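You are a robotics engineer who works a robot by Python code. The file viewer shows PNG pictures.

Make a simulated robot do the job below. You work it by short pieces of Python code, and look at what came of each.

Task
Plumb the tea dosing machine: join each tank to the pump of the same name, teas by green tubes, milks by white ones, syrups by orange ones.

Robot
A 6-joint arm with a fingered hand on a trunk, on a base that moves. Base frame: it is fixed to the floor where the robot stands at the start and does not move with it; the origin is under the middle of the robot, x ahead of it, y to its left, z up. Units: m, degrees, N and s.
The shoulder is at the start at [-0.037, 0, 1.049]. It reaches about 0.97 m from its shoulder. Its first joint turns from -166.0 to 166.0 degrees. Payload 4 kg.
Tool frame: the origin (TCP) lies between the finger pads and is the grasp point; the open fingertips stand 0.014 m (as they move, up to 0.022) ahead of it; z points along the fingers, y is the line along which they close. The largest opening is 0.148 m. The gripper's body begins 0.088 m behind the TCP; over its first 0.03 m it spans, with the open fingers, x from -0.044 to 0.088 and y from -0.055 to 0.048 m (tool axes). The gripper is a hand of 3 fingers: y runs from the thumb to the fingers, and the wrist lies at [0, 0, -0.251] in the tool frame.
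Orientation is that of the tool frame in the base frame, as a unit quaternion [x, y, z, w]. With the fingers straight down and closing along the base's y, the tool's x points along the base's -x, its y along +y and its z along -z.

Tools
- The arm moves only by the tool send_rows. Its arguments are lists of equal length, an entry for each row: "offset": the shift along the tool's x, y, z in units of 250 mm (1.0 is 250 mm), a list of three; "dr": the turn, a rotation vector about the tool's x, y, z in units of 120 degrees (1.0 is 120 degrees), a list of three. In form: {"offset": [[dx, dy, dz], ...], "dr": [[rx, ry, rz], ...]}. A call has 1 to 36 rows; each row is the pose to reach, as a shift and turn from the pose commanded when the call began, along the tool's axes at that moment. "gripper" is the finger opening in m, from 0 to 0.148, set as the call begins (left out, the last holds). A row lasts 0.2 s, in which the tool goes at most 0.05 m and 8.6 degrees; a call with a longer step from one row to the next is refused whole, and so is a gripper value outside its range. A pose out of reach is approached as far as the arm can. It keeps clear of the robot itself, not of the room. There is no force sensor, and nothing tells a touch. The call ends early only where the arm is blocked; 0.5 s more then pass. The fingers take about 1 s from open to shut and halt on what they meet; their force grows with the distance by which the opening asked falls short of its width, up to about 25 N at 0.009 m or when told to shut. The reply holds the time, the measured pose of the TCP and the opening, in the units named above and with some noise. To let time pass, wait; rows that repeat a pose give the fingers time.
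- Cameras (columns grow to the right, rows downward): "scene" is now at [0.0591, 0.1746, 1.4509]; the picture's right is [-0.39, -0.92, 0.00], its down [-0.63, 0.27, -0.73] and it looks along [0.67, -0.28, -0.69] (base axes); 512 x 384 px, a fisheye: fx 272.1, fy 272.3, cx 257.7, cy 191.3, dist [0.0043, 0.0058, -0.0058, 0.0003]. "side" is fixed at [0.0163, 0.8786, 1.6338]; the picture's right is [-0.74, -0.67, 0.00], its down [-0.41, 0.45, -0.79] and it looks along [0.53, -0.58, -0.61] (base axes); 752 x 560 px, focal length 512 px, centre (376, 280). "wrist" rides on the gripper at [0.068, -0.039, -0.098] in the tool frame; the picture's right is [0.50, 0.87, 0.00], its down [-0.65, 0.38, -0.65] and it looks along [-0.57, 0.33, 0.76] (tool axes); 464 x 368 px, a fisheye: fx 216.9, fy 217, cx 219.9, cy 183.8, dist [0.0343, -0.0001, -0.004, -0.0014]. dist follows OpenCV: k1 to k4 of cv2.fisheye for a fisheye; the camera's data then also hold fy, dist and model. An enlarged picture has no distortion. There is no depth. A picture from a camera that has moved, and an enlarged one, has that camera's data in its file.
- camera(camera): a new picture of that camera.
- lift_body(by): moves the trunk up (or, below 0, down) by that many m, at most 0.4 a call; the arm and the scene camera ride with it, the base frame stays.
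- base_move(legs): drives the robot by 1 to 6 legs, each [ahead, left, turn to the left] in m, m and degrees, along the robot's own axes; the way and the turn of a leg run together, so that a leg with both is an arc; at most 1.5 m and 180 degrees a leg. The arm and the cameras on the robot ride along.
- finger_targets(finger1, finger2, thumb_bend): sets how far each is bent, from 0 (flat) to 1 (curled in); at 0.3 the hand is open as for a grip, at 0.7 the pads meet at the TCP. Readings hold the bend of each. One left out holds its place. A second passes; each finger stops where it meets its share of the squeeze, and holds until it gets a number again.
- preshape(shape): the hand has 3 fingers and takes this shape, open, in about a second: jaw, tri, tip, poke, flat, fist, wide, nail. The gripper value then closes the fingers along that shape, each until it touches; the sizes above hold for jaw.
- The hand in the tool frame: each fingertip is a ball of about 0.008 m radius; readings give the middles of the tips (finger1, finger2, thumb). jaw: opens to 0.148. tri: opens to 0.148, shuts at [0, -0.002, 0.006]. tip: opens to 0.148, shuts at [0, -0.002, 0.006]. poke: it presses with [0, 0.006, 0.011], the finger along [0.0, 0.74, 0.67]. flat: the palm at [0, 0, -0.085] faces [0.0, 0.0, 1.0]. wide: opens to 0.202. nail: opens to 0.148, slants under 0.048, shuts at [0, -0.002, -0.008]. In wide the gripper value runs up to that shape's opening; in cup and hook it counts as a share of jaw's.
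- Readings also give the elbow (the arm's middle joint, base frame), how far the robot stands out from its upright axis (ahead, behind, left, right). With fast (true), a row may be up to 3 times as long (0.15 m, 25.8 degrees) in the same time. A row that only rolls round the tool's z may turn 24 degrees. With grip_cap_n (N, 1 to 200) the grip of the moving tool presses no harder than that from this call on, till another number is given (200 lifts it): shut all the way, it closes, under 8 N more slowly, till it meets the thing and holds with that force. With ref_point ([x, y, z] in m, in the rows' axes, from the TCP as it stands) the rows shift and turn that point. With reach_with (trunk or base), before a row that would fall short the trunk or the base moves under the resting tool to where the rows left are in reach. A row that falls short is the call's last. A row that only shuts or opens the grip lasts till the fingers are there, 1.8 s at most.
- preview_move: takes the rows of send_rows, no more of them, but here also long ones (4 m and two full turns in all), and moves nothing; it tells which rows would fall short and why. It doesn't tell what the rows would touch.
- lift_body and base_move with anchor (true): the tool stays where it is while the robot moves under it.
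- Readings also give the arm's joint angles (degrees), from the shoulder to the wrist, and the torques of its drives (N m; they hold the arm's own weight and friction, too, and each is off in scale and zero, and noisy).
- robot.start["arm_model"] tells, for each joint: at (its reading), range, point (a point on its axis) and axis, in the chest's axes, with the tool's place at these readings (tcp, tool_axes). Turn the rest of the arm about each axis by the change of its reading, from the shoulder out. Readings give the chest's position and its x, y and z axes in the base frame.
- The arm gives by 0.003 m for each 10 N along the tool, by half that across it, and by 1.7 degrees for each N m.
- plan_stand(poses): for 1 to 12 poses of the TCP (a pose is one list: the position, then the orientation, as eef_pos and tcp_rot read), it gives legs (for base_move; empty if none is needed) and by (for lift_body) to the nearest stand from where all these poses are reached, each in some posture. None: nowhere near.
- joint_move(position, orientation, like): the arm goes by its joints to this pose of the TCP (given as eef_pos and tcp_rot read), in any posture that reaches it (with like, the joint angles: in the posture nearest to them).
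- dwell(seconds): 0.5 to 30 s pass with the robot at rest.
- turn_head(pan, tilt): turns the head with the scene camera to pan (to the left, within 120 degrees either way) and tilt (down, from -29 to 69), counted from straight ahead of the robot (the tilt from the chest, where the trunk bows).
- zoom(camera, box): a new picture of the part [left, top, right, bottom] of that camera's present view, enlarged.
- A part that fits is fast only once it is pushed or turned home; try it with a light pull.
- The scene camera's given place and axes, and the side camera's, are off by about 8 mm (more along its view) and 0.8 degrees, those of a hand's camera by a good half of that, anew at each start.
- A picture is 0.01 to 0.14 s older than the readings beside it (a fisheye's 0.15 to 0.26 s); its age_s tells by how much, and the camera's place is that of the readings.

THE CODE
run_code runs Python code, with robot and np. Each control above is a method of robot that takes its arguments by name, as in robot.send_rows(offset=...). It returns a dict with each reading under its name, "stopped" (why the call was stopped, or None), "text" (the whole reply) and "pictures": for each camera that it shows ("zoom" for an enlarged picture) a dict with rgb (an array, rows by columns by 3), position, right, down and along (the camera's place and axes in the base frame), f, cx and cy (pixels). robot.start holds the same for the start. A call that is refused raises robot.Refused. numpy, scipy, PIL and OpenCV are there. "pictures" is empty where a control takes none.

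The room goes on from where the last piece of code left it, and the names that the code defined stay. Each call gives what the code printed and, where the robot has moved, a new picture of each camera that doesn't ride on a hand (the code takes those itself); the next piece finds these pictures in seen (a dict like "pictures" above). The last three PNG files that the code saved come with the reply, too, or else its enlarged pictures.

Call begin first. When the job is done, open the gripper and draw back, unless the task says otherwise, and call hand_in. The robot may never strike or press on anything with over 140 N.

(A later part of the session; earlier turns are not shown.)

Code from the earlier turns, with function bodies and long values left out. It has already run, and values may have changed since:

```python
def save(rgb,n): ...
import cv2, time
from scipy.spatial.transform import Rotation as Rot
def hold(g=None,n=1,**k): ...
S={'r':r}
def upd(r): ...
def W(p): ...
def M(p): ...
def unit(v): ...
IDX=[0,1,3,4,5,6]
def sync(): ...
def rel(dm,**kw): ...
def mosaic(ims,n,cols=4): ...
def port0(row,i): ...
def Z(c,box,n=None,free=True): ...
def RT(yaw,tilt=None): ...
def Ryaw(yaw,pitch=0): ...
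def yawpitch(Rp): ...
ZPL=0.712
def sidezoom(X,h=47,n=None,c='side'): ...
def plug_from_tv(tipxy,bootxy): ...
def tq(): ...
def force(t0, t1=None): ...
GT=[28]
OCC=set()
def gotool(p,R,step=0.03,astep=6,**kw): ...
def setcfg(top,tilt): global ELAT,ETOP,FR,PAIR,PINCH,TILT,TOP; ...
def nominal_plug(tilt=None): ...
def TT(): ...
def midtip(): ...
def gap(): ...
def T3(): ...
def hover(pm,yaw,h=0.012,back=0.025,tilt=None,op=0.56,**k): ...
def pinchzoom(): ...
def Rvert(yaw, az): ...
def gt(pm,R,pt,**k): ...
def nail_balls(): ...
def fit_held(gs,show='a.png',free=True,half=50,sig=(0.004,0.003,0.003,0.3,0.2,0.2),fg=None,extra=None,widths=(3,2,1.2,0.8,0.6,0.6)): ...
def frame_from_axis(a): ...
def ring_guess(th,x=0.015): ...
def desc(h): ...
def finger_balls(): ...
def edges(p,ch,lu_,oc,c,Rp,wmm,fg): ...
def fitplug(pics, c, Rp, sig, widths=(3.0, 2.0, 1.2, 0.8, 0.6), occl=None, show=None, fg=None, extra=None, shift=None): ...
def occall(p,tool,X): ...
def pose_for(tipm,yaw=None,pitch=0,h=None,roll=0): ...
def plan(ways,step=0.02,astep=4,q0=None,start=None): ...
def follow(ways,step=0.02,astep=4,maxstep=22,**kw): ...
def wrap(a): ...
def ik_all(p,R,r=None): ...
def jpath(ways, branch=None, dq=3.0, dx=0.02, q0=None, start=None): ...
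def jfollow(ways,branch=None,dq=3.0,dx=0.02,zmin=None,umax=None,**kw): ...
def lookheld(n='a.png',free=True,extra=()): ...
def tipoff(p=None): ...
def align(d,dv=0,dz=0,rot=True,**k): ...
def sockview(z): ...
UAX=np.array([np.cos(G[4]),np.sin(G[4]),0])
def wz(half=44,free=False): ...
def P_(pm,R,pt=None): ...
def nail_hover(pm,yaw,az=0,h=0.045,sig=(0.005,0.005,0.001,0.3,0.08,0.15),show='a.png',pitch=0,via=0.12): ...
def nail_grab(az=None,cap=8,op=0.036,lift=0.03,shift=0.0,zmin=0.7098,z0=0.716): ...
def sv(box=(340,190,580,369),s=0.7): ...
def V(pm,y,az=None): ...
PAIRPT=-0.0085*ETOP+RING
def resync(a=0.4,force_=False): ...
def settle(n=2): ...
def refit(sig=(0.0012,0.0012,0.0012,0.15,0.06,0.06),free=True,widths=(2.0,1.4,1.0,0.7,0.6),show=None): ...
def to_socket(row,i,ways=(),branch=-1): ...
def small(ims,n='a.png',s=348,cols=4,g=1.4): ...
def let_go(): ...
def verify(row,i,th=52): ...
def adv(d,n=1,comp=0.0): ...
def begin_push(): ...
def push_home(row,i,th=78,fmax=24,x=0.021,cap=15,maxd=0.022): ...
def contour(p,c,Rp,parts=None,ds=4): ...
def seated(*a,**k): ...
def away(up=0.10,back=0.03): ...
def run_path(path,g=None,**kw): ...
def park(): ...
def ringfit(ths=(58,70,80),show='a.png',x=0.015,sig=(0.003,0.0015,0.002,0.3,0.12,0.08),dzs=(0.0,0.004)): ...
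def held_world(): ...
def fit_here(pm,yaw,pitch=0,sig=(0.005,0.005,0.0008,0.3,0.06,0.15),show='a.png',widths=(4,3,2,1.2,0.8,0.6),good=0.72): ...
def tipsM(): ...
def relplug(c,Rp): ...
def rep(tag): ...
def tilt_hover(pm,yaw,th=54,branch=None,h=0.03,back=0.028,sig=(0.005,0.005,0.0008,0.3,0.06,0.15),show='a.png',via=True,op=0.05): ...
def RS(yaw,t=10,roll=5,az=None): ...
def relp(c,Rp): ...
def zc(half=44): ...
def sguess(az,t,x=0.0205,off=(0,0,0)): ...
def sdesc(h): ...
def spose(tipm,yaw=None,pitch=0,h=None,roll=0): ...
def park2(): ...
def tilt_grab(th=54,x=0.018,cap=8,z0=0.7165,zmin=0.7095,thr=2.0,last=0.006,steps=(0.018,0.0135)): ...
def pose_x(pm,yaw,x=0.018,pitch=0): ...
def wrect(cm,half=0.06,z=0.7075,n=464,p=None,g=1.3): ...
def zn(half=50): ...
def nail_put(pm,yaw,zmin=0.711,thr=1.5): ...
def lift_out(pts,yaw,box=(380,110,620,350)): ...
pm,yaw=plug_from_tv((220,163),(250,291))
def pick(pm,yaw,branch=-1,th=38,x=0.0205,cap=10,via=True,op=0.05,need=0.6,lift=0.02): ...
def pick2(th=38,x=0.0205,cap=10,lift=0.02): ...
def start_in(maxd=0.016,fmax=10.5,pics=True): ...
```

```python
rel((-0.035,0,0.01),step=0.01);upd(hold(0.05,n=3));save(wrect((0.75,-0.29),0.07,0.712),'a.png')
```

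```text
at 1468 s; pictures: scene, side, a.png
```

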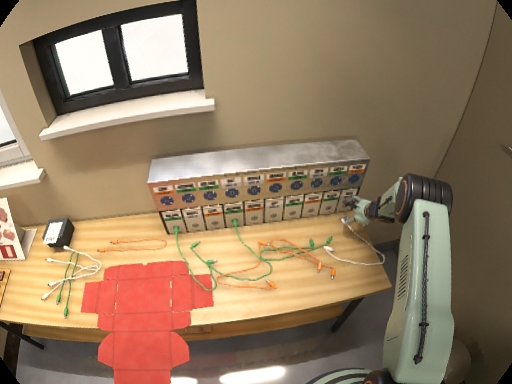

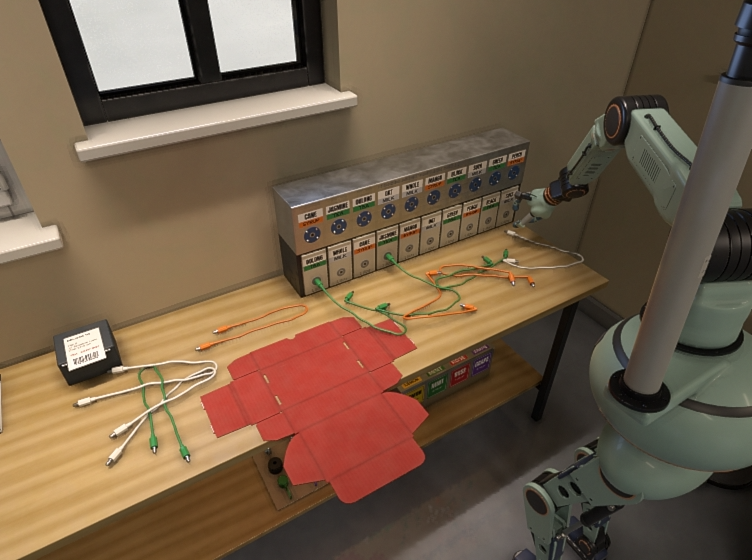

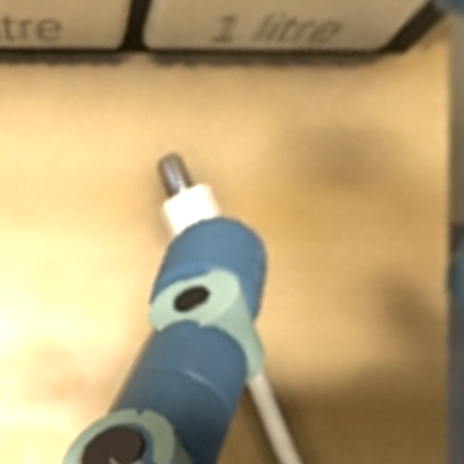

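```python
def offs(c,Rp,n=3):
    o=[]
    for k in range(n): upd(hold(n=1));o.append(relplug(c,Rp))
    return np.mean(o,0).round(1)
def tilt_grab(th=38,x=0.0205,cap=10,z0=0.7165,zmin=0.7095,thr=2.0,last=0.0,steps=(0.018,),press=8,verbose=True):
    c,Rp=S['tp'];yaw=yawpitch(Rp)[0];R=RT(yaw,th);pm=M(c-x*Rp[:,0]);GT[0]=th;dz=max(0,pm[2]-0.7135);pm[2]=0.728+dz
    upd(hold(0.029,n=1,grip_cap_n=cap));gt(pm,R,PAIRPT,step=0.008,astep=4);pm[2]=z0+0.002+dz;gt(pm,R,PAIRPT,step=0.004);upd(hold(0.022,n=3));t0=S['t0']=tq();log=[]
    for z in np.arange(z0+dz,zmin-1e-5,-0.0008):
        pm[2]=z;gt(pm,R,PAIRPT);upd(hold(n=1));F=force(t0);log.append((round(float(z),4),round(float(F[2]),1)))
        if F[2]>thr: break
    def down(thr,n):
        for k in range(n):
            F=force(t0)
            if F[2]>thr or pm[2]<zmin-0.004: break
            pm[2]-=0.0007;gt(pm,R,PAIRPT);upd(hold(n=1))
        return (round(float(pm[2]),4),round(float(force(t0)[2]),1))
    for w in steps:
        upd(hold(w,n=2));upd(hold(n=1));log.append((w,)+down(thr+1.5,4))
    if verbose: print(log[-3:],offs(c,Rp,2).tolist())
    upd(hold(last,n=2));upd(hold(n=1));print('shut',force(t0).round(1),S['r']['width'],offs(c,Rp,2).tolist(),gap())
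    if press: d=down(press,7);print('pressed',d,S['r']['width'],offs(c,Rp,2).tolist(),gap())
def pick2(th=38,x=0.0205,cap=10,lift=0.02,**k):
    ims=S['pims']=list(S['ims'])
    S['h']=(PAIRPT+x*nominal_plug(th)[1][:,0],nominal_plug(th)[1])
    tilt_grab(th=th,x=x,cap=cap,**k);rel((0,0,0.01),step=0.002);rel((0,0,lift-0.01),step=0.005)
    ringfit(ths=(th+2,th+12),x=x-0.003,dzs=(0.002,0.0045),show=None);ims+=S['ims'];small(ims,s=464,g=1)
    ok=gap()>22 and S['info']['inl']>45 and seat()<0.0047;print('held',ok,gap(),'seat',round(seat()*1000,1));return ok
def seat():
    ct,Rt=S['h'];a=Rt[:,0];l=unit(np.cross(np.cross(a,ELAT),a));return float((TT()[PAIR].mean(0)-ct)@np.cross(a,l))
pm,yaw=plug_from_tv((168,155),(228,300));print(pm,yaw)
ok=pick(pm,yaw,via=False,op=0.044,lift=0.016)
```

```text
[ 0.7472 -0.2815  0.712 ] 22.479434397103095
plug [ 0.7462 -0.2807  0.7133] [21.  -4.8] {'x': [-0.6, 1.5, 0.8, 18.6, 3.3, -3.8], 'inl': 102, 'n': 132, 'mad': 0.106}
[(0.7136, 1.2), (0.7128, 3.1), (0.018, 0.7114, 3.8)] [[-20.4, -14.7, 4.2], [-21.1, 13.8, 3.2], [-1.9, -0.3, 18.3]]
shut [0.4 0.4 4.2] 0.0183 [[-19.0, -11.2, 7.2], [-20.4, 12.2, 1.9], [-9.0, -0.4, 14.7]] 24.0
pressed (0.7086, 8.1) 0.0188 [[-18.3, -11.2, 7.1], [-20.4, 12.1, 1.5], [-8.1, -0.1, 15.2]] 24.0
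eff tilt 44.1 side 3.9 tip [14.6  4.8 31.6] fingers [[-17.8, -11.5, 6.3], [-19.7, 12.0, 4.2], [-10.3, -0.4, 16.2]] {'x': [-1.2, 0.1, -0.2, 9.5, -5.6, 4.4], 'inl': 75, 'n': 88, 'mad': 0.068} 0.0128
held False 23.7 seat 5.3
at 1491 s; pictures: scene, side, a.png
```

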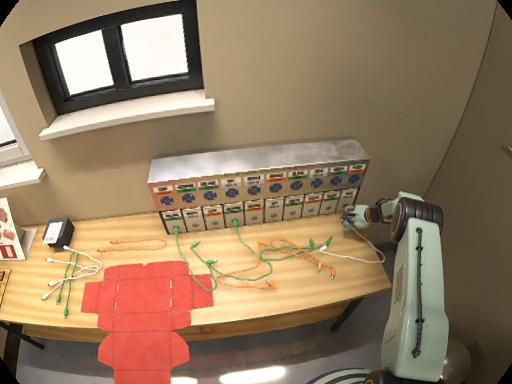

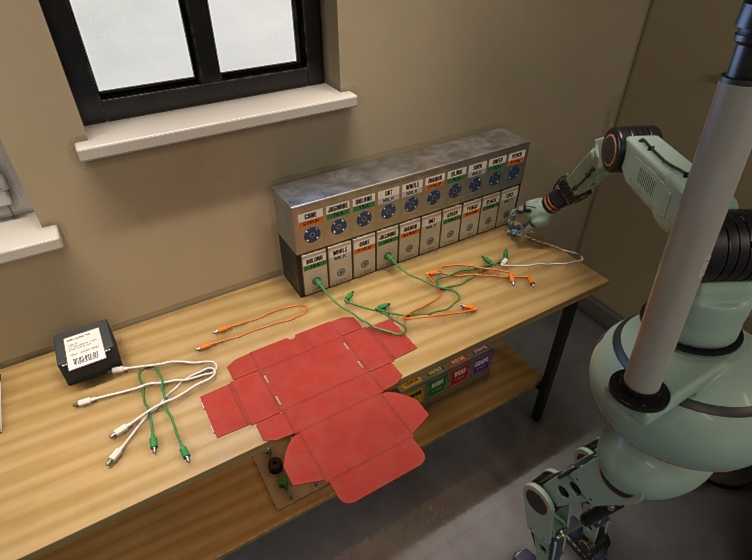

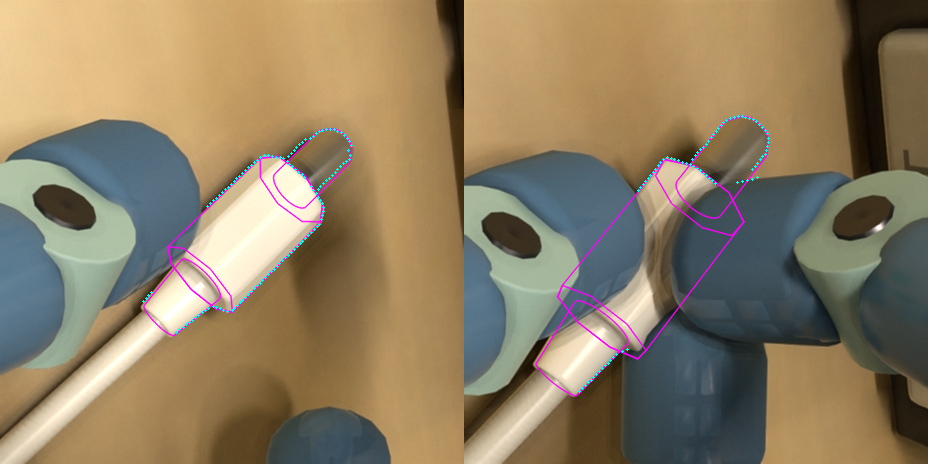

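```python
def set_down():
    c,yp=held_world();rel((0,0,-(c[2]-0.7135)),step=0.003);upd(hold(n=1));c,yp=held_world()
    upd(hold(0.022,n=2));upd(hold(0.034,n=2));d=M(Ryaw(yp[0])[:,0]);rel(np.array([0,0,0.026])-0.008*d,step=0.007);upd(hold(0.044,n=2));c[2]=ZPL;return c,yp[0]
def RTr(yaw,th,roll): return Rot.from_rotvec(np.radians(roll)*Ryaw(yaw)[:,0]).as_matrix()@RT(yaw,th)
def tilt_grab(th=38,x=0.0205,cap=10,z0=0.718,zmin=0.7095,thr=2.0,last=0.006,steps=(0.018,0.0135),press=0,roll=8,lat=0.0,verbose=True):
    c,Rp=S['tp'];yaw=yawpitch(Rp)[0];R=RTr(yaw,th,roll);pm=M(c-x*Rp[:,0]+lat*Rp[:,1]);GT[0]=th;dz=max(0,pm[2]-0.7145);pm[2]=0.729+dz
    upd(hold(0.029,n=1,grip_cap_n=cap));gt(pm,R,PAIRPT,step=0.008,astep=4);pm[2]=z0+0.002+dz;gt(pm,R,PAIRPT,step=0.004);upd(hold(0.022,n=3));t0=S['t0']=tq();log=[]
    for z in np.arange(z0+dz,zmin-1e-5,-0.0008):
        pm[2]=z;gt(pm,R,PAIRPT);upd(hold(n=1));F=force(t0);log.append((round(float(z),4),round(float(F[2]),1)))
        if F[2]>thr: break
    def down(thr,n):
        for k in range(n):
            F=force(t0)
            if F[2]>thr or pm[2]<zmin-0.004: break
            pm[2]-=0.0007;gt(pm,R,PAIRPT);upd(hold(n=1))
        return (round(float(pm[2]),4),round(float(force(t0)[2]),1))
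    if verbose: print(log[-2:],offs(c,Rp,1).tolist())
    for w in steps:
        upd(hold(w,n=2));upd(hold(n=1));d=down(thr+1.5,4)
        if verbose: print(w,d,offs(c,Rp,1).tolist())
    upd(hold(last,n=2));upd(hold(n=1));print('shut',force(t0).round(1),S['r']['width'],offs(c,Rp,2).tolist(),gap())
    if press: d=down(press,7);print('pressed',d,S['r']['width'],offs(c,Rp,2).tolist(),gap())
pm,yaw=set_down();fit_here(pm,yaw,show=None)
if S['info']['inl']>70: ok=pick2(lift=0.016)
```

```text
plug [ 0.7444 -0.2794  0.7133] [27.3 -4.6] {'x': [-0.3, 1.4, 0.8, 15.2, 5.2, -0.2], 'inl': 113, 'n': 137, 'mad': 0.136}
[(0.7156, 0.3), (0.7148, 2.0)] [[-22.1, -17.0, 0.3], [-22.6, 13.9, 4.3], [-0.8, -4.3, 20.2]]
0.018 (0.712, 2.7) [[-21.3, -15.7, 1.6], [-21.8, 11.9, 4.3], [-3.4, -4.8, 16.7]]
0.0135 (0.712, 6.2) [[-19.6, -13.0, 4.2], [-20.9, 11.5, 6.9], [-9.7, -2.1, 16.3]]
shut [0.8 0.2 6.9] 0.0178 [[-19.7, -13.1, 4.3], [-21.0, 11.4, 7.0], [-9.8, -2.1, 16.4]] 24.6
eff tilt 37.4 side 0.8 tip [14.7  7.8 34.8] fingers [[-22.7, -10.7, 9.4], [-21.4, 9.2, 10.5], [-17.7, -1.0, 19.6]] {'x': [2.0, 0.9, -5.1, 32.9, -2.3, 1.5], 'inl': 82, 'n': 93, 'mad': 0.062} 0.014
held False 20.0 seat 9.9
at 1519 s; pictures: scene, side, a.png
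```

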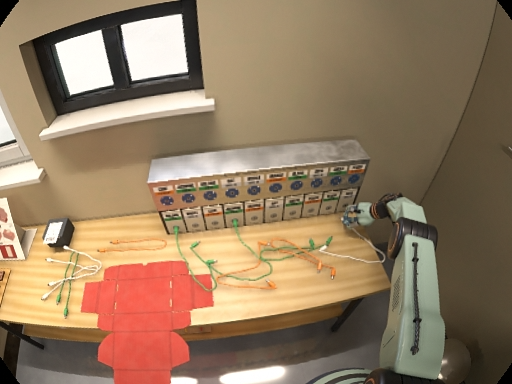

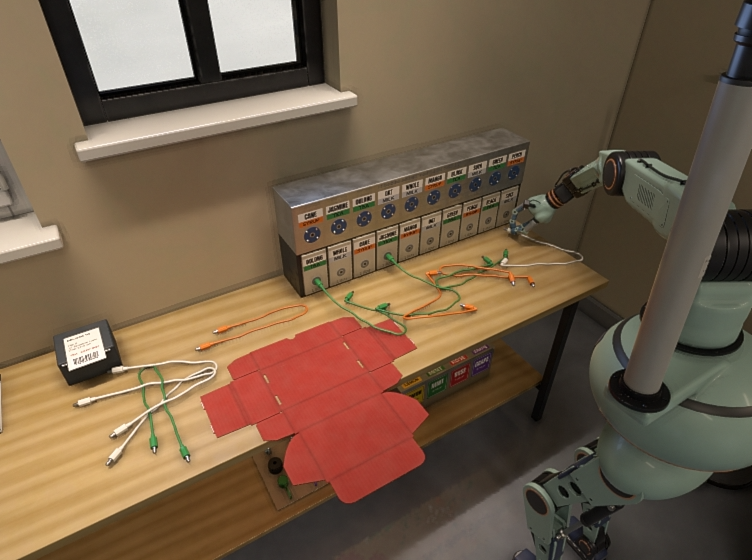

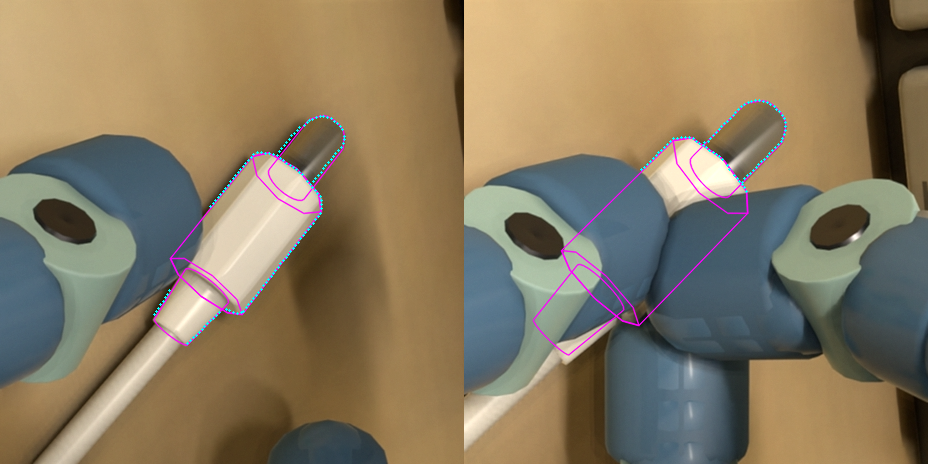

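```python
pm,yaw=set_down();fit_here(pm,yaw,show=None)
if S['info']['inl']>70: ok=pick2(th=40,x=0.019,cap=5,lift=0.016,roll=2,steps=(0.018,),last=0.0)
```

```text
plug [ 0.7456 -0.2762  0.7125] [28.9 -4.4] {'x': [-0.3, 0.7, 0.5, 0.8, 4.4, 0.9], 'inl': 127, 'n': 137, 'mad': 0.065}
[(0.714, 1.9), (0.7132, 3.3)] [[-19.2, -16.5, 3.6], [-19.4, 16.3, 4.0], [1.1, -1.0, 21.8]]
0.018 (0.7111, 4.2) [[-20.7, -15.3, 1.9], [-20.2, 12.4, 2.9], [-3.7, -1.7, 16.6]]
shut [-1.1  0.7  4.1] 0.017 [[-19.2, -13.2, 2.2], [-18.8, 12.6, 2.4], [-6.4, 0.0, 15.5]] 25.8
eff tilt 43.8 side -1.9 tip [13.6  8.7 30.5] fingers [[-20.1, -13.6, 2.2], [-21.5, 13.8, 1.7], [-7.8, 0.6, 16.3]] {'x': [1.8, -0.4, 2.3, -0.7, 1.8, -1.8], 'inl': 92, 'n': 101, 'mad': 0.12} 0.017
held True 27.4 seat 1.9
at 1544 s; pictures: scene, side, a.png
```

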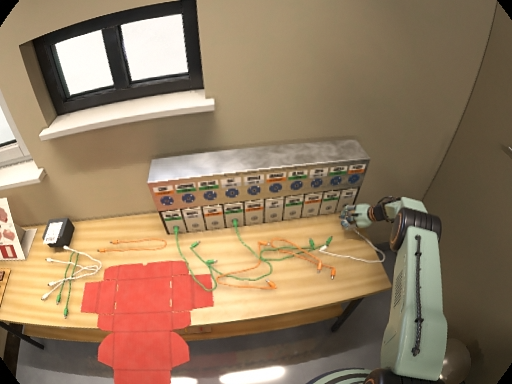

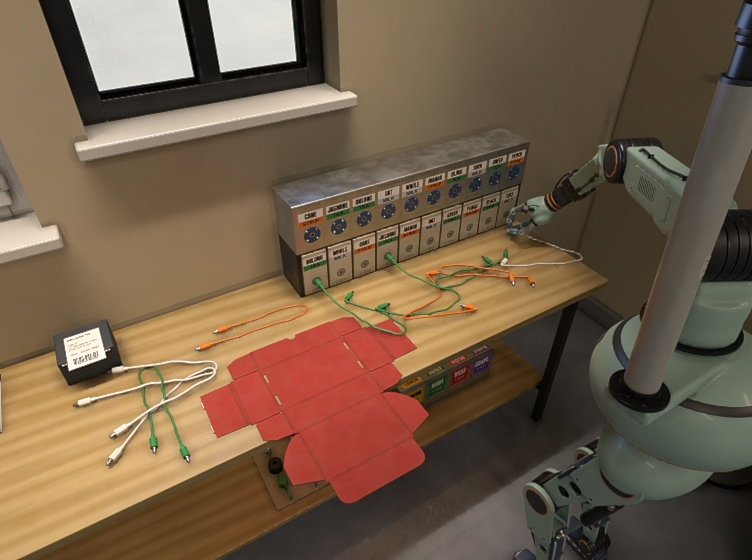

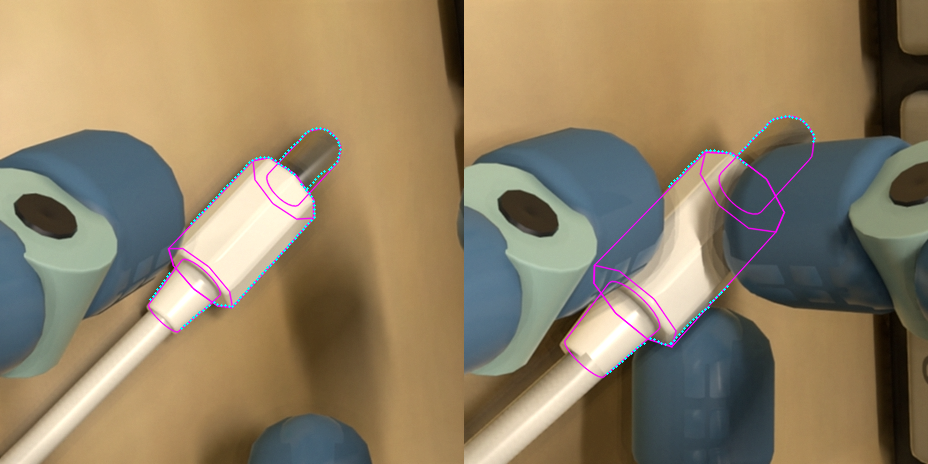

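```python
def start_in(maxd=0.016,fmax=10.5,pics=True,dz=0.0004):
    align(0.003,dz=dz,rot=False);begin_push();ims=[wz()['rgb']];fm=0
    while S['tot']<maxd-1e-6:
        F=adv(0.002,comp=0.0003);fm=max(fm,-F[0])
        if pics and round(S['tot']*1000) in(6,10): ims.append(wz()['rgb'])
        if -F[0]>fmax or gap()<20: break
    ims.append(wz()['rgb']);print(S['log'],T3(),gap());return ims
to_socket('T',9);ims=list(S['ims'])
if S['info']['inl']>45 and np.abs(tipoff()[1:]).max()<0.003 and seat()<0.0047: ims+=start_in()
small(ims,cols=3)
```

```text
Traceback (most recent call last):
  File "code150", line 9, in <module>
    to_socket('T',9);ims=list(S['ims'])
    ~~~~~~~~~^^^^^^^
  File "code82", line 15, in to_socket
    X=port0(row,i);jfollow(list(ways)+[pose_for(X-UAX*0.035+[0,0,0.004]),pose_for(X-UAX*0.022)],branch,dq=2.5,dx=0.014,zmin=0.72,umax=0.80);settle(3);st()
                   ~~~~~~~^^^^^^^^^^^^^^^^^^^^^^^^^^^^^^^^^^^^^^^^^^^^^^^^^^^^^^^^^^^^^^^^^^^^^^^^^^^^^^^^^^^^^^^^^^^^^^^^^^^^^^^^^^^^^^^^^
  File "code64", line 30, in jfollow
    if (zmin and P[:,2].min()<zmin) or (umax and P[:,0].max()>umax): raise RuntimeError('path leaves the room: %s %s'%(P.min(0),P.max(0)))
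                                                                     ^^^^^^^^^^^^^^^^^^^^^^^^^^^^^^^^^^^^^^^^^^^^^^^^^^^^^^^^^^^^^^^^^^^^^
RuntimeError: path leaves the room: [ 0.7579 -0.2986  0.7174] [ 0.7839 -0.2655  0.7432]
at 1544 s; pictures: none, as the robot has not moved
```

```python
rel((0,0,0.01),step=0.005)
to_socket('T',9);ims=list(S['ims'])
if S['info']['inl']>45 and np.abs(tipoff()[1:]).max()<0.003 and seat()<0.0047: ims+=start_in()
small(ims,cols=3)
```

```text
t 1548.0 M [ 0.7464 -0.3     0.7647] q [29.9, 72.8, 0.0, 69.7, -75.1, -23.7, 111.5] w 0.017 err [-0.21 -0.45  0.75] [-0.12 -0.05 -0.06]
refit eff tilt 43.0 side -0.1 tip [14.4  8.1 30.5] fingers [[-20.8, -13.4, 2.4], [-21.3, 14.0, 1.9], [-7.8, 0.4, 16.3]] 89 108 0.071 27.4
sockets ['T9'] off [0.6 0.5 0.3] res 0.0
refit eff tilt 42.8 side 0.1 tip [14.5  8.  30.3] fingers [[-20.7, -13.4, 2.3], [-21.2, 14.0, 1.8], [-7.7, 0.3, 16.1]] 92 109 0.076 27.4
sockets ['T9'] off [0.7 0.2 0.4] res 0.0
tipoff [-10.6  -0.1  -0.3]
[(2, 2.1, -0.4, -0.2, 0.4), (4, 3.6, 0.6, -0.3, -0.4), (6, 6.7, -0.6, 0.0, -0.0), (8, 7.3, -2.0, -0.3, -0.5), (10, 9.0, -2.6, -0.2, 0.3), (12, 12.6, -3.5, 0.1, 0.1), (14, 13.9, -1.7, -0.9, 1.1), (16, 16.1, -1.7, -0.5, -0.2)] [[-4.6, -11.6, 3.9], [-7.0, 11.1, 5.8], [7.9, -1.1, 2.5]] 22.9
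at 1558 s; pictures: scene, side, a.png
```

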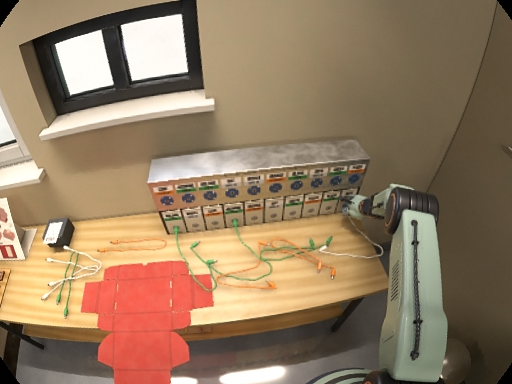

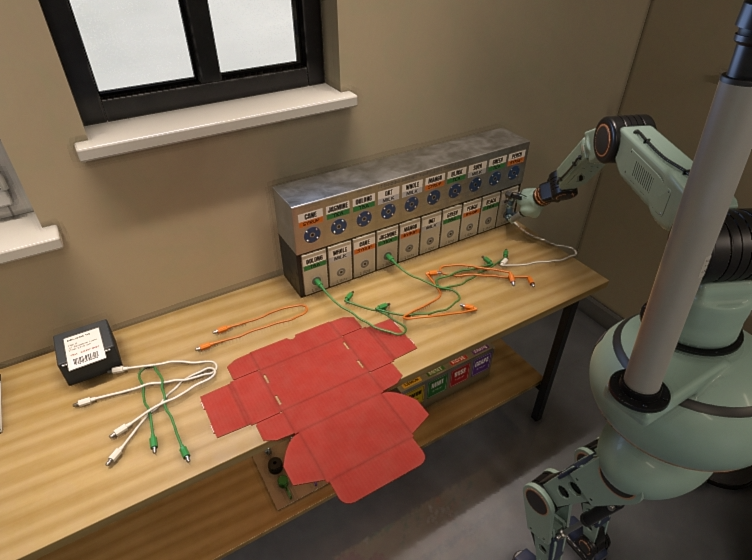

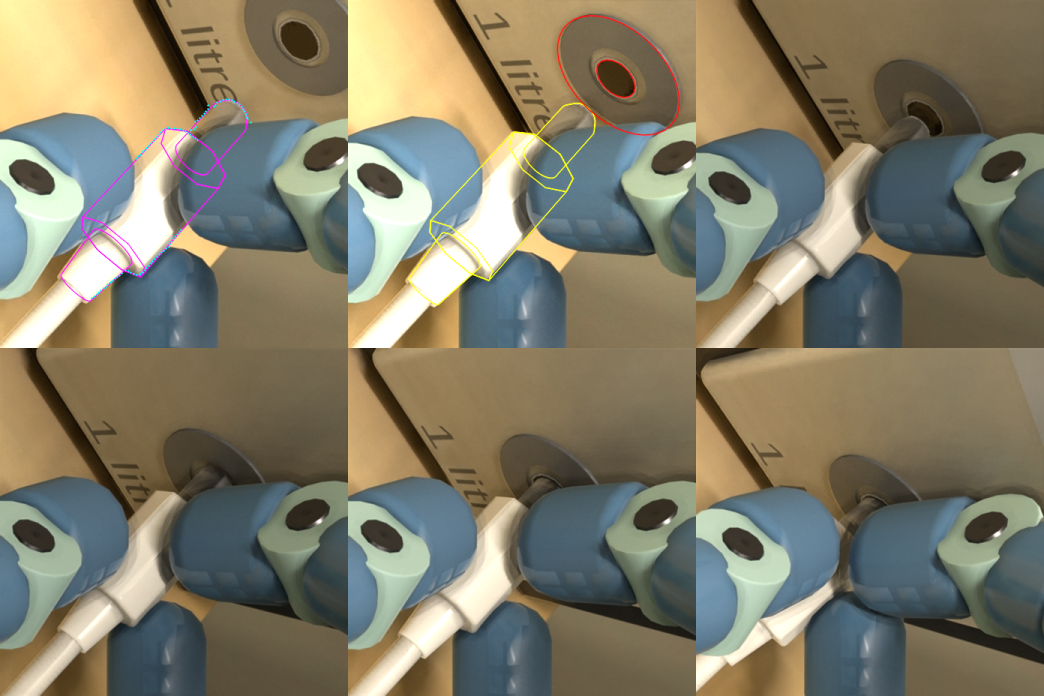

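```python
ims=[wz()['rgb'],sidezoom(W(port0('T',9))-0.02*W(UAX),20)['rgb'][48:512,144:608],cv2.resize(Z('scene',[330,190,370,220])['rgb'],(464,348))]
c,Rq=seated('T',9,None,depth=0.009,free=False,side=False);mosaic([cv2.resize(i,(464,464)) for i in ims[:2]]+S['ims'],'a.png');print(relplug(c,Rq))
```

```text
body front to face -0.0 mm v,z [-2.1  1.2] [-3.1  3.5] {'x': [1.1, -1.2, 0.8, -50.6, -3.4, -3.1], 'inl': 33, 'n': 47, 'mad': 0.128}
[[-19.7, -11.6, 4.1], [-21.2, 11.1, 1.1], [-12.0, -0.7, 13.6]]
at 1558 s; pictures: a.png
```

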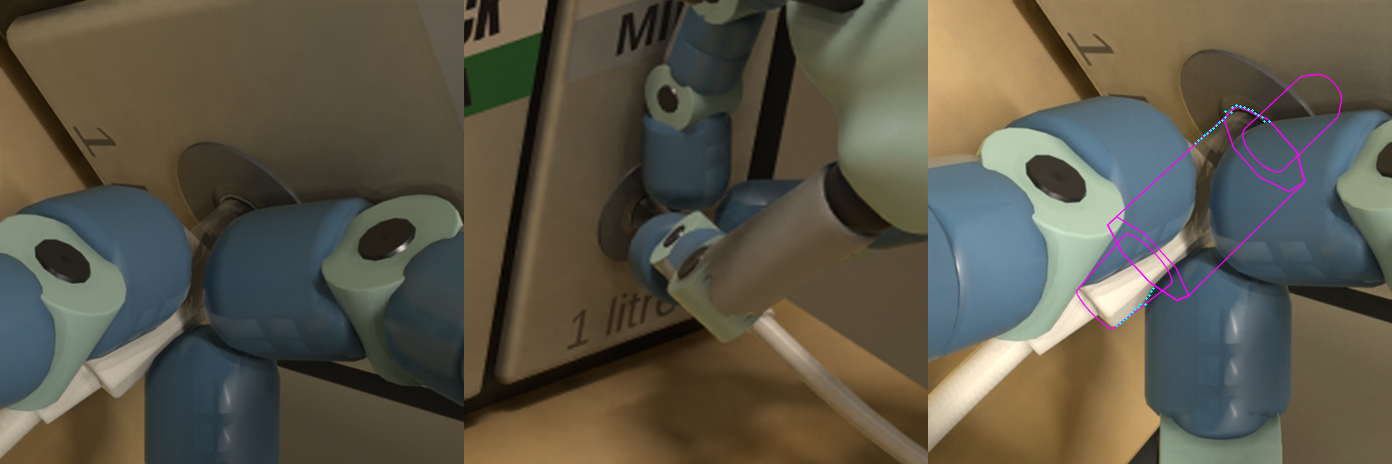

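```python
rel((0.0005,0,0.003),step=0.001);upd(hold(n=2));ims=[wz()['rgb']];print(force(S['t0']).round(1),T3())
upd(hold(0.02,n=3));ims.append(wz()['rgb']);rel(-UAX*0.010,step=0.004);upd(hold(0.03,n=2));rel(-UAX*0.006,step=0.004);upd(hold(0.036,n=2));settle(2)
c,Rq=seated('T',9,None,depth=0.009,side=True);small(ims+S['ims'])
```

```text
[-3.3 -0.1  0.2] [[-6.2, -9.7, 3.9], [-6.4, 10.4, 4.3], [6.0, 0.4, 1.1]]
body front to face 10.7 mm v,z [ 0.9 -0.4] [-5.  2.] {'x': [-1.6, 2.0, -0.9, 8.7, -2.4, -4.6], 'inl': 24, 'n': 145, 'mad': 0.226}
at 1566 s; pictures: scene, side, a.png
```

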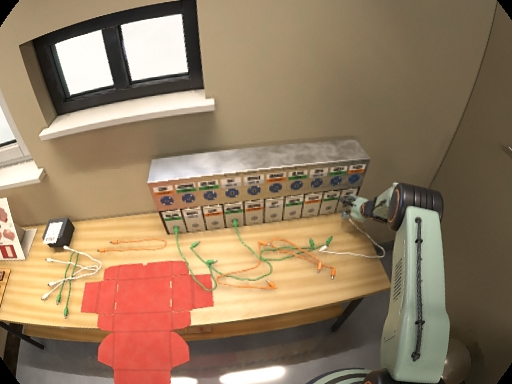

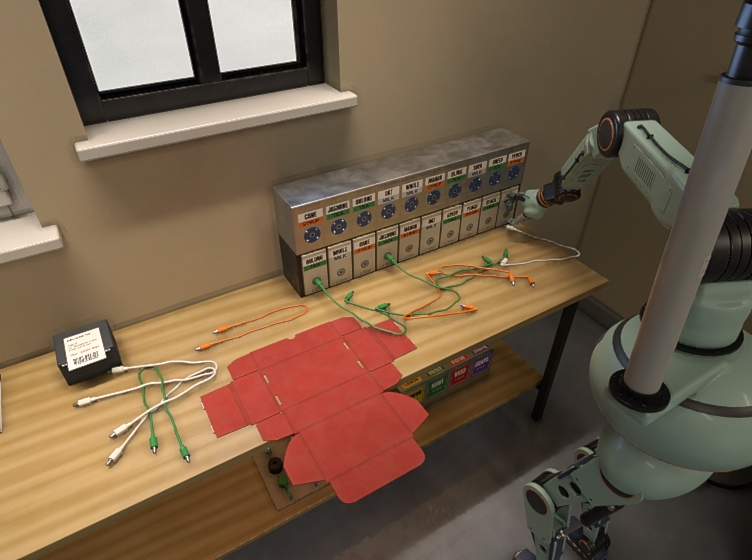

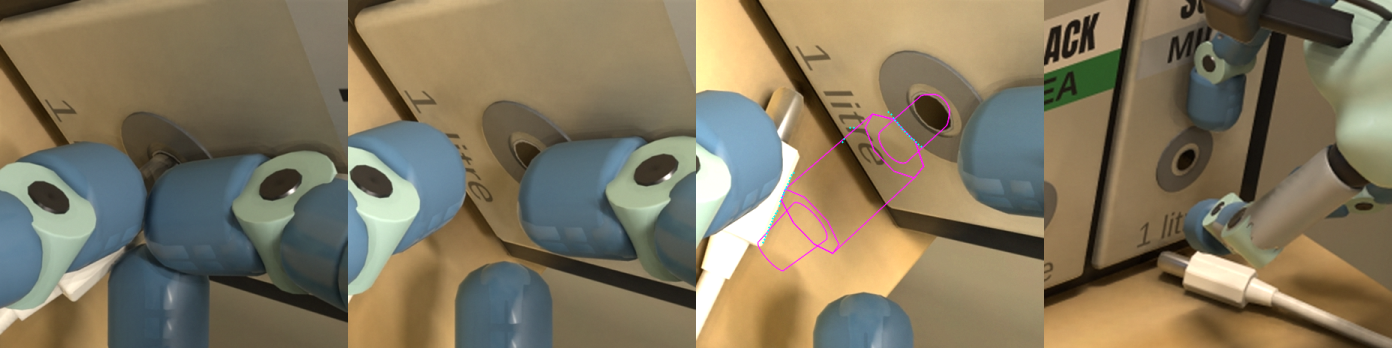

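```python
rel((-0.02,0,0.004),step=0.008);upd(hold(0.05,n=3));im=wrect((0.76,-0.28),0.06,0.712);save(im,'a.png')
```

```text
at 1568 s; pictures: scene, side, a.png
```

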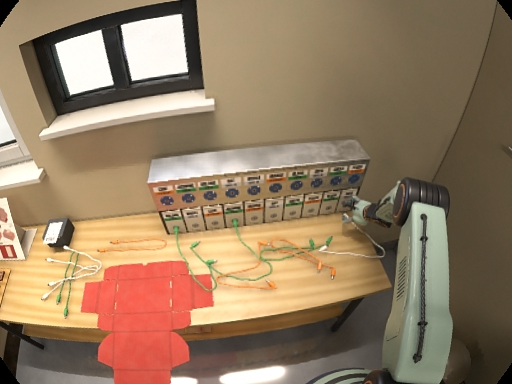

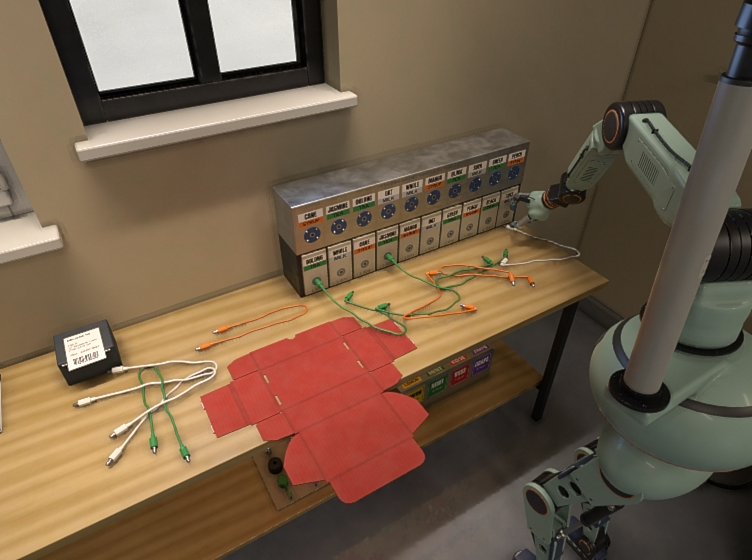

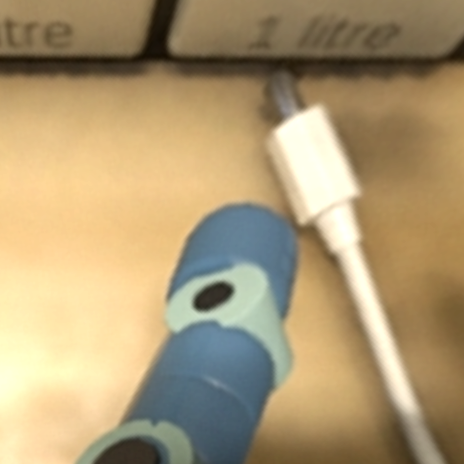

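```python
def push_test(v=None,z=0.724,fmax=7.5):
    c,yp=held_world();v=c[1] if v is None else v;fu=port0('T',9)[0]+(v+0.299)*(port0('T',0)[0]-port0('T',9)[0])/0.702
    gotool(*pose_for((fu-0.008,v,z)),step=0.008,astep=3);settle(1);gotool(*pose_for((fu-0.001,v,z)),step=0.004);begin_push()
    for k in range(9):
        F=adv(0.0012)
        if -F[0]>fmax or gap()<20: break
    print([l[2] for l in S['log']],T3(),gap());im=wz()['rgb'];rel(-UAX*(S['tot']+0.008),step=0.003);upd(hold(n=2));refit(sig=(0.003,0.002,0.002,0.2,0.15,0.1),widths=(3,2,1.2,0.8,0.6));return [im]+S['ims']
pm,yaw=plug_from_tv((277,70),(346,248));print(pm,yaw)
tilt_hover(pm,yaw,th=57,branch=-1,via=False,op=0.044,back=0.04,show=None)
if S['info']['inl']>70:
    ok=pick2(th=57,x=0.0205,cap=6,lift=0.013,roll=2,steps=(0.018,),last=0.0);ims=S['pims']
    if ok: ims+=push_test(v=-0.29)
    small(ims)
```

```text
[ 0.7747 -0.3022  0.712 ] 21.18834574902729
plug [ 0.7743 -0.3018  0.713 ] [22.6 -1.2] {'x': [-0.2, 0.5, 1.0, 0.4, 1.2, 1.4], 'inl': 95, 'n': 108, 'mad': 0.069}
[(0.7148, 0.5), (0.714, 2.3)] [[-18.7, -16.0, -1.2], [-19.2, 17.4, -0.8], [-4.4, -0.8, 22.9]]
0.018 (0.7119, 5.0) [[-20.7, -14.2, 0.1], [-20.9, 14.6, 1.2], [-9.7, 0.1, 19.3]]
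shut [-0.7  0.4  2.6] 0.0142 [[-19.6, -13.8, 1.5], [-20.5, 11.7, 1.6], [-14.5, -0.6, 13.7]] 25.5
eff tilt 58.5 side -0.4 tip [ 8.2  5.2 36.9] fingers [[-21.6, -13.3, 2.3], [-21.3, 13.1, 1.9], [-13.9, -0.5, 17.0]] {'x': [1.0, 0.1, 0.0, 1.6, -0.5, -0.4], 'inl': 72, 'n': 101, 'mad': 0.12} 0.0141
held True 26.4 seat 2.1
[-0.1, -0.7, -0.6, -0.5, -3.1, -2.1, -2.7, -3.9, -3.8] [[-5.5, -11.4, 5.0], [-7.7, 12.1, 5.0], [5.9, 0.3, 2.3]] 23.6
refit eff tilt 56.5 side 1.5 tip [ 7.7  3.3 31.7] fingers [[-17.0, -11.7, 2.1], [-16.1, 12.0, 1.2], [-8.9, -0.1, 16.6]] 48 68 0.101 23.7
at 1602 s; pictures: scene, side, a.png
```

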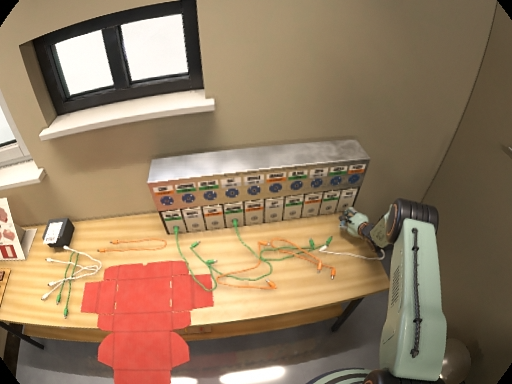

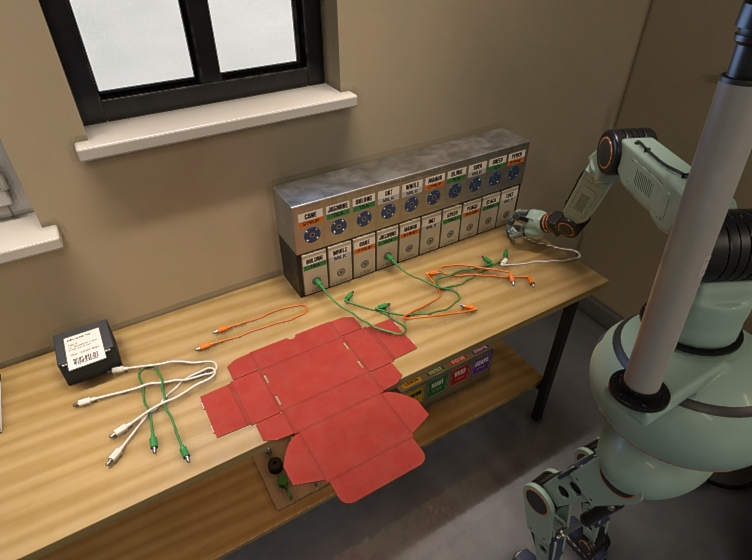

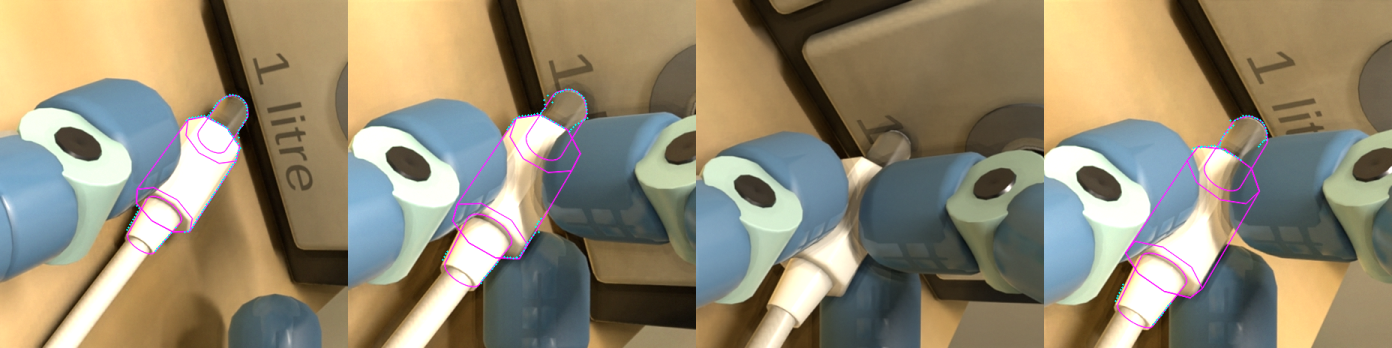

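```python
ims=[]
for cap in(7.5,9,11):
    upd(hold(0.0,n=3,grip_cap_n=cap));upd(hold(n=2));print(cap,T3(),S['r']['width']);refit(sig=(0.003,0.002,0.002,0.2,0.15,0.1),widths=(3,2,1.2,0.8,0.6));ims+=S['ims']
    if gap()<20 or seat()>0.0045: break
else: ims+=push_test(v=-0.29)
small(ims,cols=5,s=278)
```

```text
7.5 [[-6.6, -12.9, 5.0], [-7.4, 12.1, 5.9], [8.5, -0.2, 3.9]] 0.0119
refit eff tilt 56.6 side 0.4 tip [ 7.4  4.2 32. ] fingers [[-17.1, -12.8, 2.3], [-16.6, 12.3, 1.1], [-9.6, -0.1, 15.5]] 73 94 0.066 25.1
9 [[-6.3, -12.1, 5.2], [-6.1, 11.3, 6.5], [7.3, -0.4, 3.1]] 0.0131
refit eff tilt 56.4 side 1.3 tip [ 8.2  4.1 31.5] fingers [[-16.9, -11.9, 1.7], [-15.2, 11.4, 1.2], [-10.9, -0.4, 14.2]] 65 84 0.047 23.4
11 [[-6.2, -11.6, 5.3], [-6.6, 11.4, 5.9], [5.3, -0.4, 2.1]] 0.0134
refit eff tilt 59.3 side 1.3 tip [ 6.6  3.2 32.3] fingers [[-16.7, -11.4, 2.1], [-15.8, 11.6, 1.5], [-13.3, -0.3, 13.7]] 73 94 0.062 23.0
[-0.1, -0.0, -0.5, -0.4, -3.3, -4.1, -8.5] [[-6.8, -11.1, 4.1], [-6.6, 11.4, 5.9], [4.8, -0.6, 1.5]] 22.6
refit eff tilt 59.3 side 1.0 tip [ 6.7  2.9 31.4] fingers [[-15.8, -11.8, 1.7], [-16.2, 11.4, 1.5], [-10.8, -0.4, 13.9]] 63 77 0.058 23.2
at 1616 s; pictures: scene, side, a.png
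```

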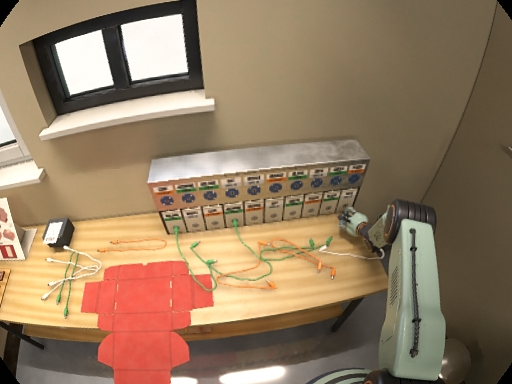

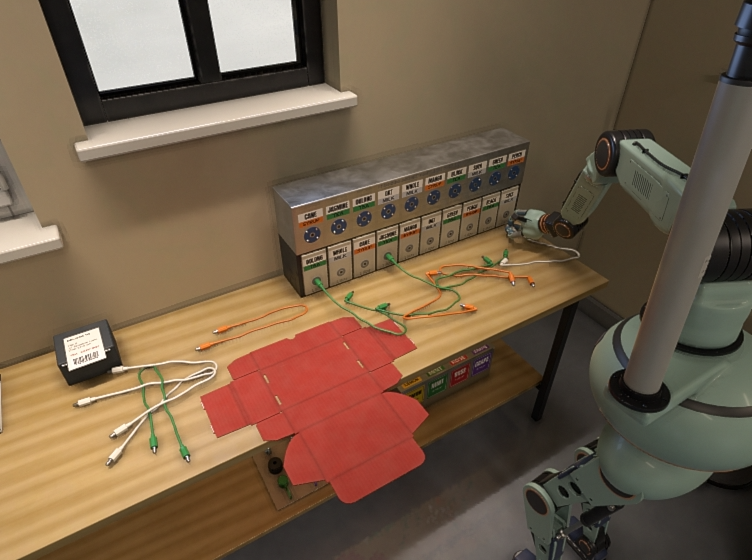

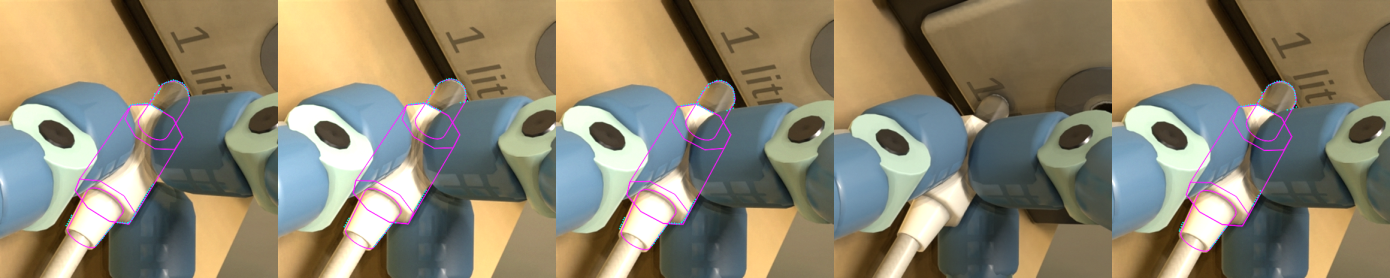

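```python
rel((-0.008,0,0.012),step=0.005)
to_socket('T',9);ims=list(S['ims'])
if S['info']['inl']>45 and np.abs(tipoff()[1:]).max()<0.003 and seat()<0.0047: ims+=start_in(maxd=0.018)
small(ims,cols=3)
```

```text
t 1619.7 M [ 0.7478 -0.2999  0.7618] q [30.9, 76.6, 0.0, 74.6, -43.2, -40.4, 81.8] w 0.0121 err [-0.57 -0.39 -0.31] [ 0.04 -0.01 -0.06]
refit eff tilt 58.6 side 0.7 tip [ 6.8  3.1 31.6] fingers [[-15.9, -11.8, 2.1], [-16.7, 11.5, 1.7], [-12.7, -0.8, 14.5]] 72 96 0.074 23.3
sockets ['T9'] off [0.5 0.6 0.3] res 0.0
refit eff tilt 58.7 side 0.8 tip [ 6.6  3.2 32.1] fingers [[-16.3, -11.5, 2.3], [-17.0, 11.8, 1.9], [-12.2, -0.9, 13.0]] 74 93 0.064 23.3
sockets ['T9'] off [0.5 0.1 0.5] res 0.0
tipoff [-10.5   0.8  -0.7]
[(2, 2.0, 0.2, 0.0, -0.3), (4, 4.1, 0.5, 0.0, -0.4), (6, 6.3, -0.2, 0.2, -0.3), (8, 7.4, -1.4, 0.2, -0.7), (10, 8.8, -3.0, 0.3, -0.1), (12, 12.2, -4.6, 0.7, 0.8), (14, 14.0, -4.5, -0.1, 0.4), (16, 12.2, -8.1, 0.4, 1.1), (18, 14.2, -9.9, 1.1, 1.6)] [[-5.9, -11.5, 5.0], [-5.9, 10.4, 4.6], [4.1, 0.4, 0.6]] 21.8
at 1631 s; pictures: scene, side, a.png
```

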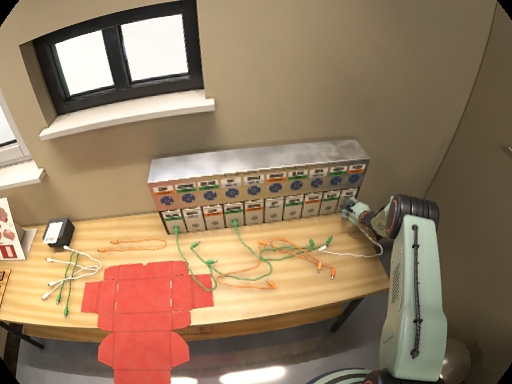

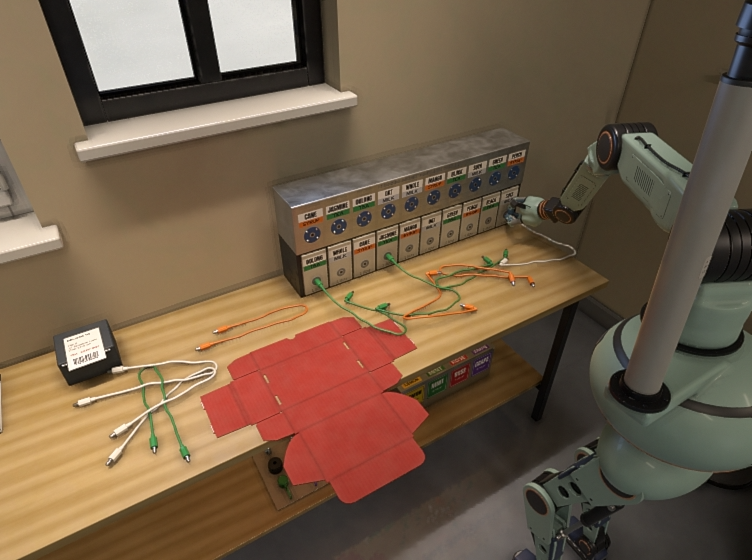

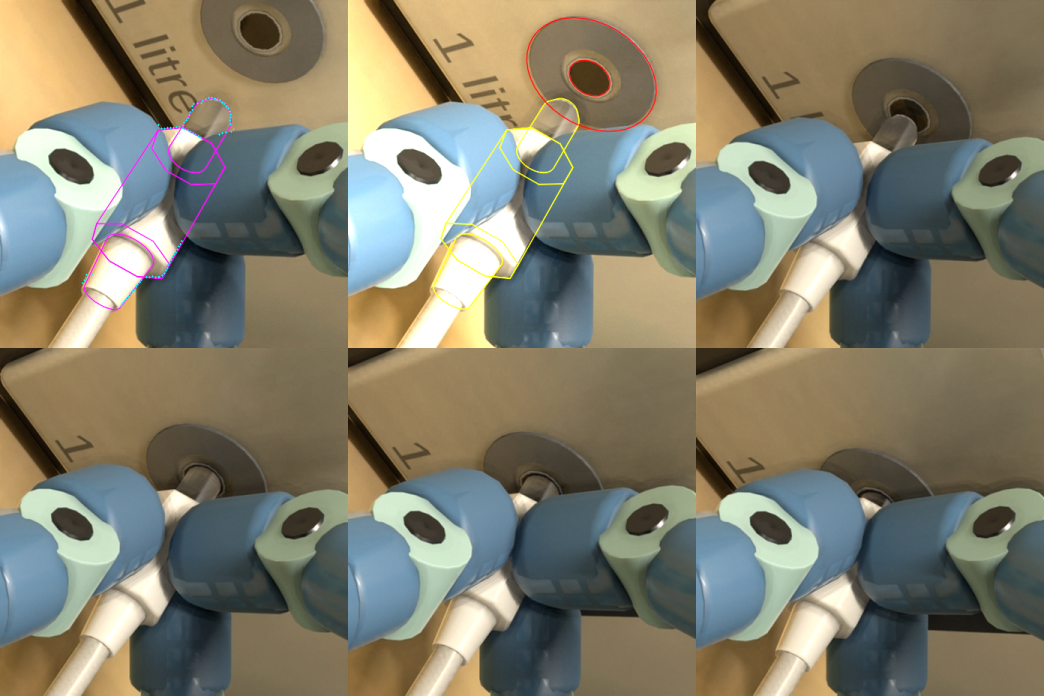

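```python
def finish(row,i):
    let_go();c,Rq=seated(row,i,None,depth=0.005,side=False);ims=list(S['ims']);inf=S['seatinfo'] if 'seatinfo' in S else None
    d=(W(port0(row,i))-c)@W(UAX)
    if not -0.002<d<0.010: print('not seated?');small(ims);return False
    ims+=push_home(row,i);c,Rq=verify(row,i);ims+=S['ims'];small(ims);d=(W(port0(row,i))-c)@W(UAX)
    if d<0.0012: OCC.add((row,i))
    return d<0.0012
print(finish('T',9))
```

```text
body front to face 4.7 mm v,z [0.4 0.9] [1.2 0.1] {'x': [0.3, 0.0, 0.9, 3.2, -0.1, 1.4], 'inl': 117, 'n': 134, 'mad': 0.044}
[0.9 0.8 1. ] [[-7.2, -12.6, 6.0], [-6.9, 11.2, 5.7], [11.3, -0.6, 5.9]]
[(0, -0.7, 1.5, 0.8, 0.9), (2, -0.3, -1.4, 1.0, 0.5), (4, 0.2, -5.3, 0.4, 0.6), (6, 2.0, -10.4, 0.8, 1.1), (8, 2.4, -11.0, 1.1, 1.2), (10, 2.6, -15.5, 0.8, 2.8), (12, 6.5, -10.4, 0.5, 1.3), (14, 7.0, -14.7, 0.6, 1.4), (16, 8.0, -19.1, 1.8, 2.1), (18, 8.8, -20.2, 0.5, 1.5), (20, 9.6, -23.4, 1.0, 2.9), (22, 14.5, -17.7, 1.5, 7.0)] [[-5.9, -13.7, 4.9], [-7.6, 11.6, 5.5], [5.7, -0.5, 0.8]]
body front to face 0.7 mm v,z [0.4 0.3] [1.6 4.2] {'x': [2.4, -0.0, -0.7, -1.5, -4.3, 1.8], 'inl': 68, 'n': 130, 'mad': 0.068}
True
at 1661 s; pictures: scene, side, a.png
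```

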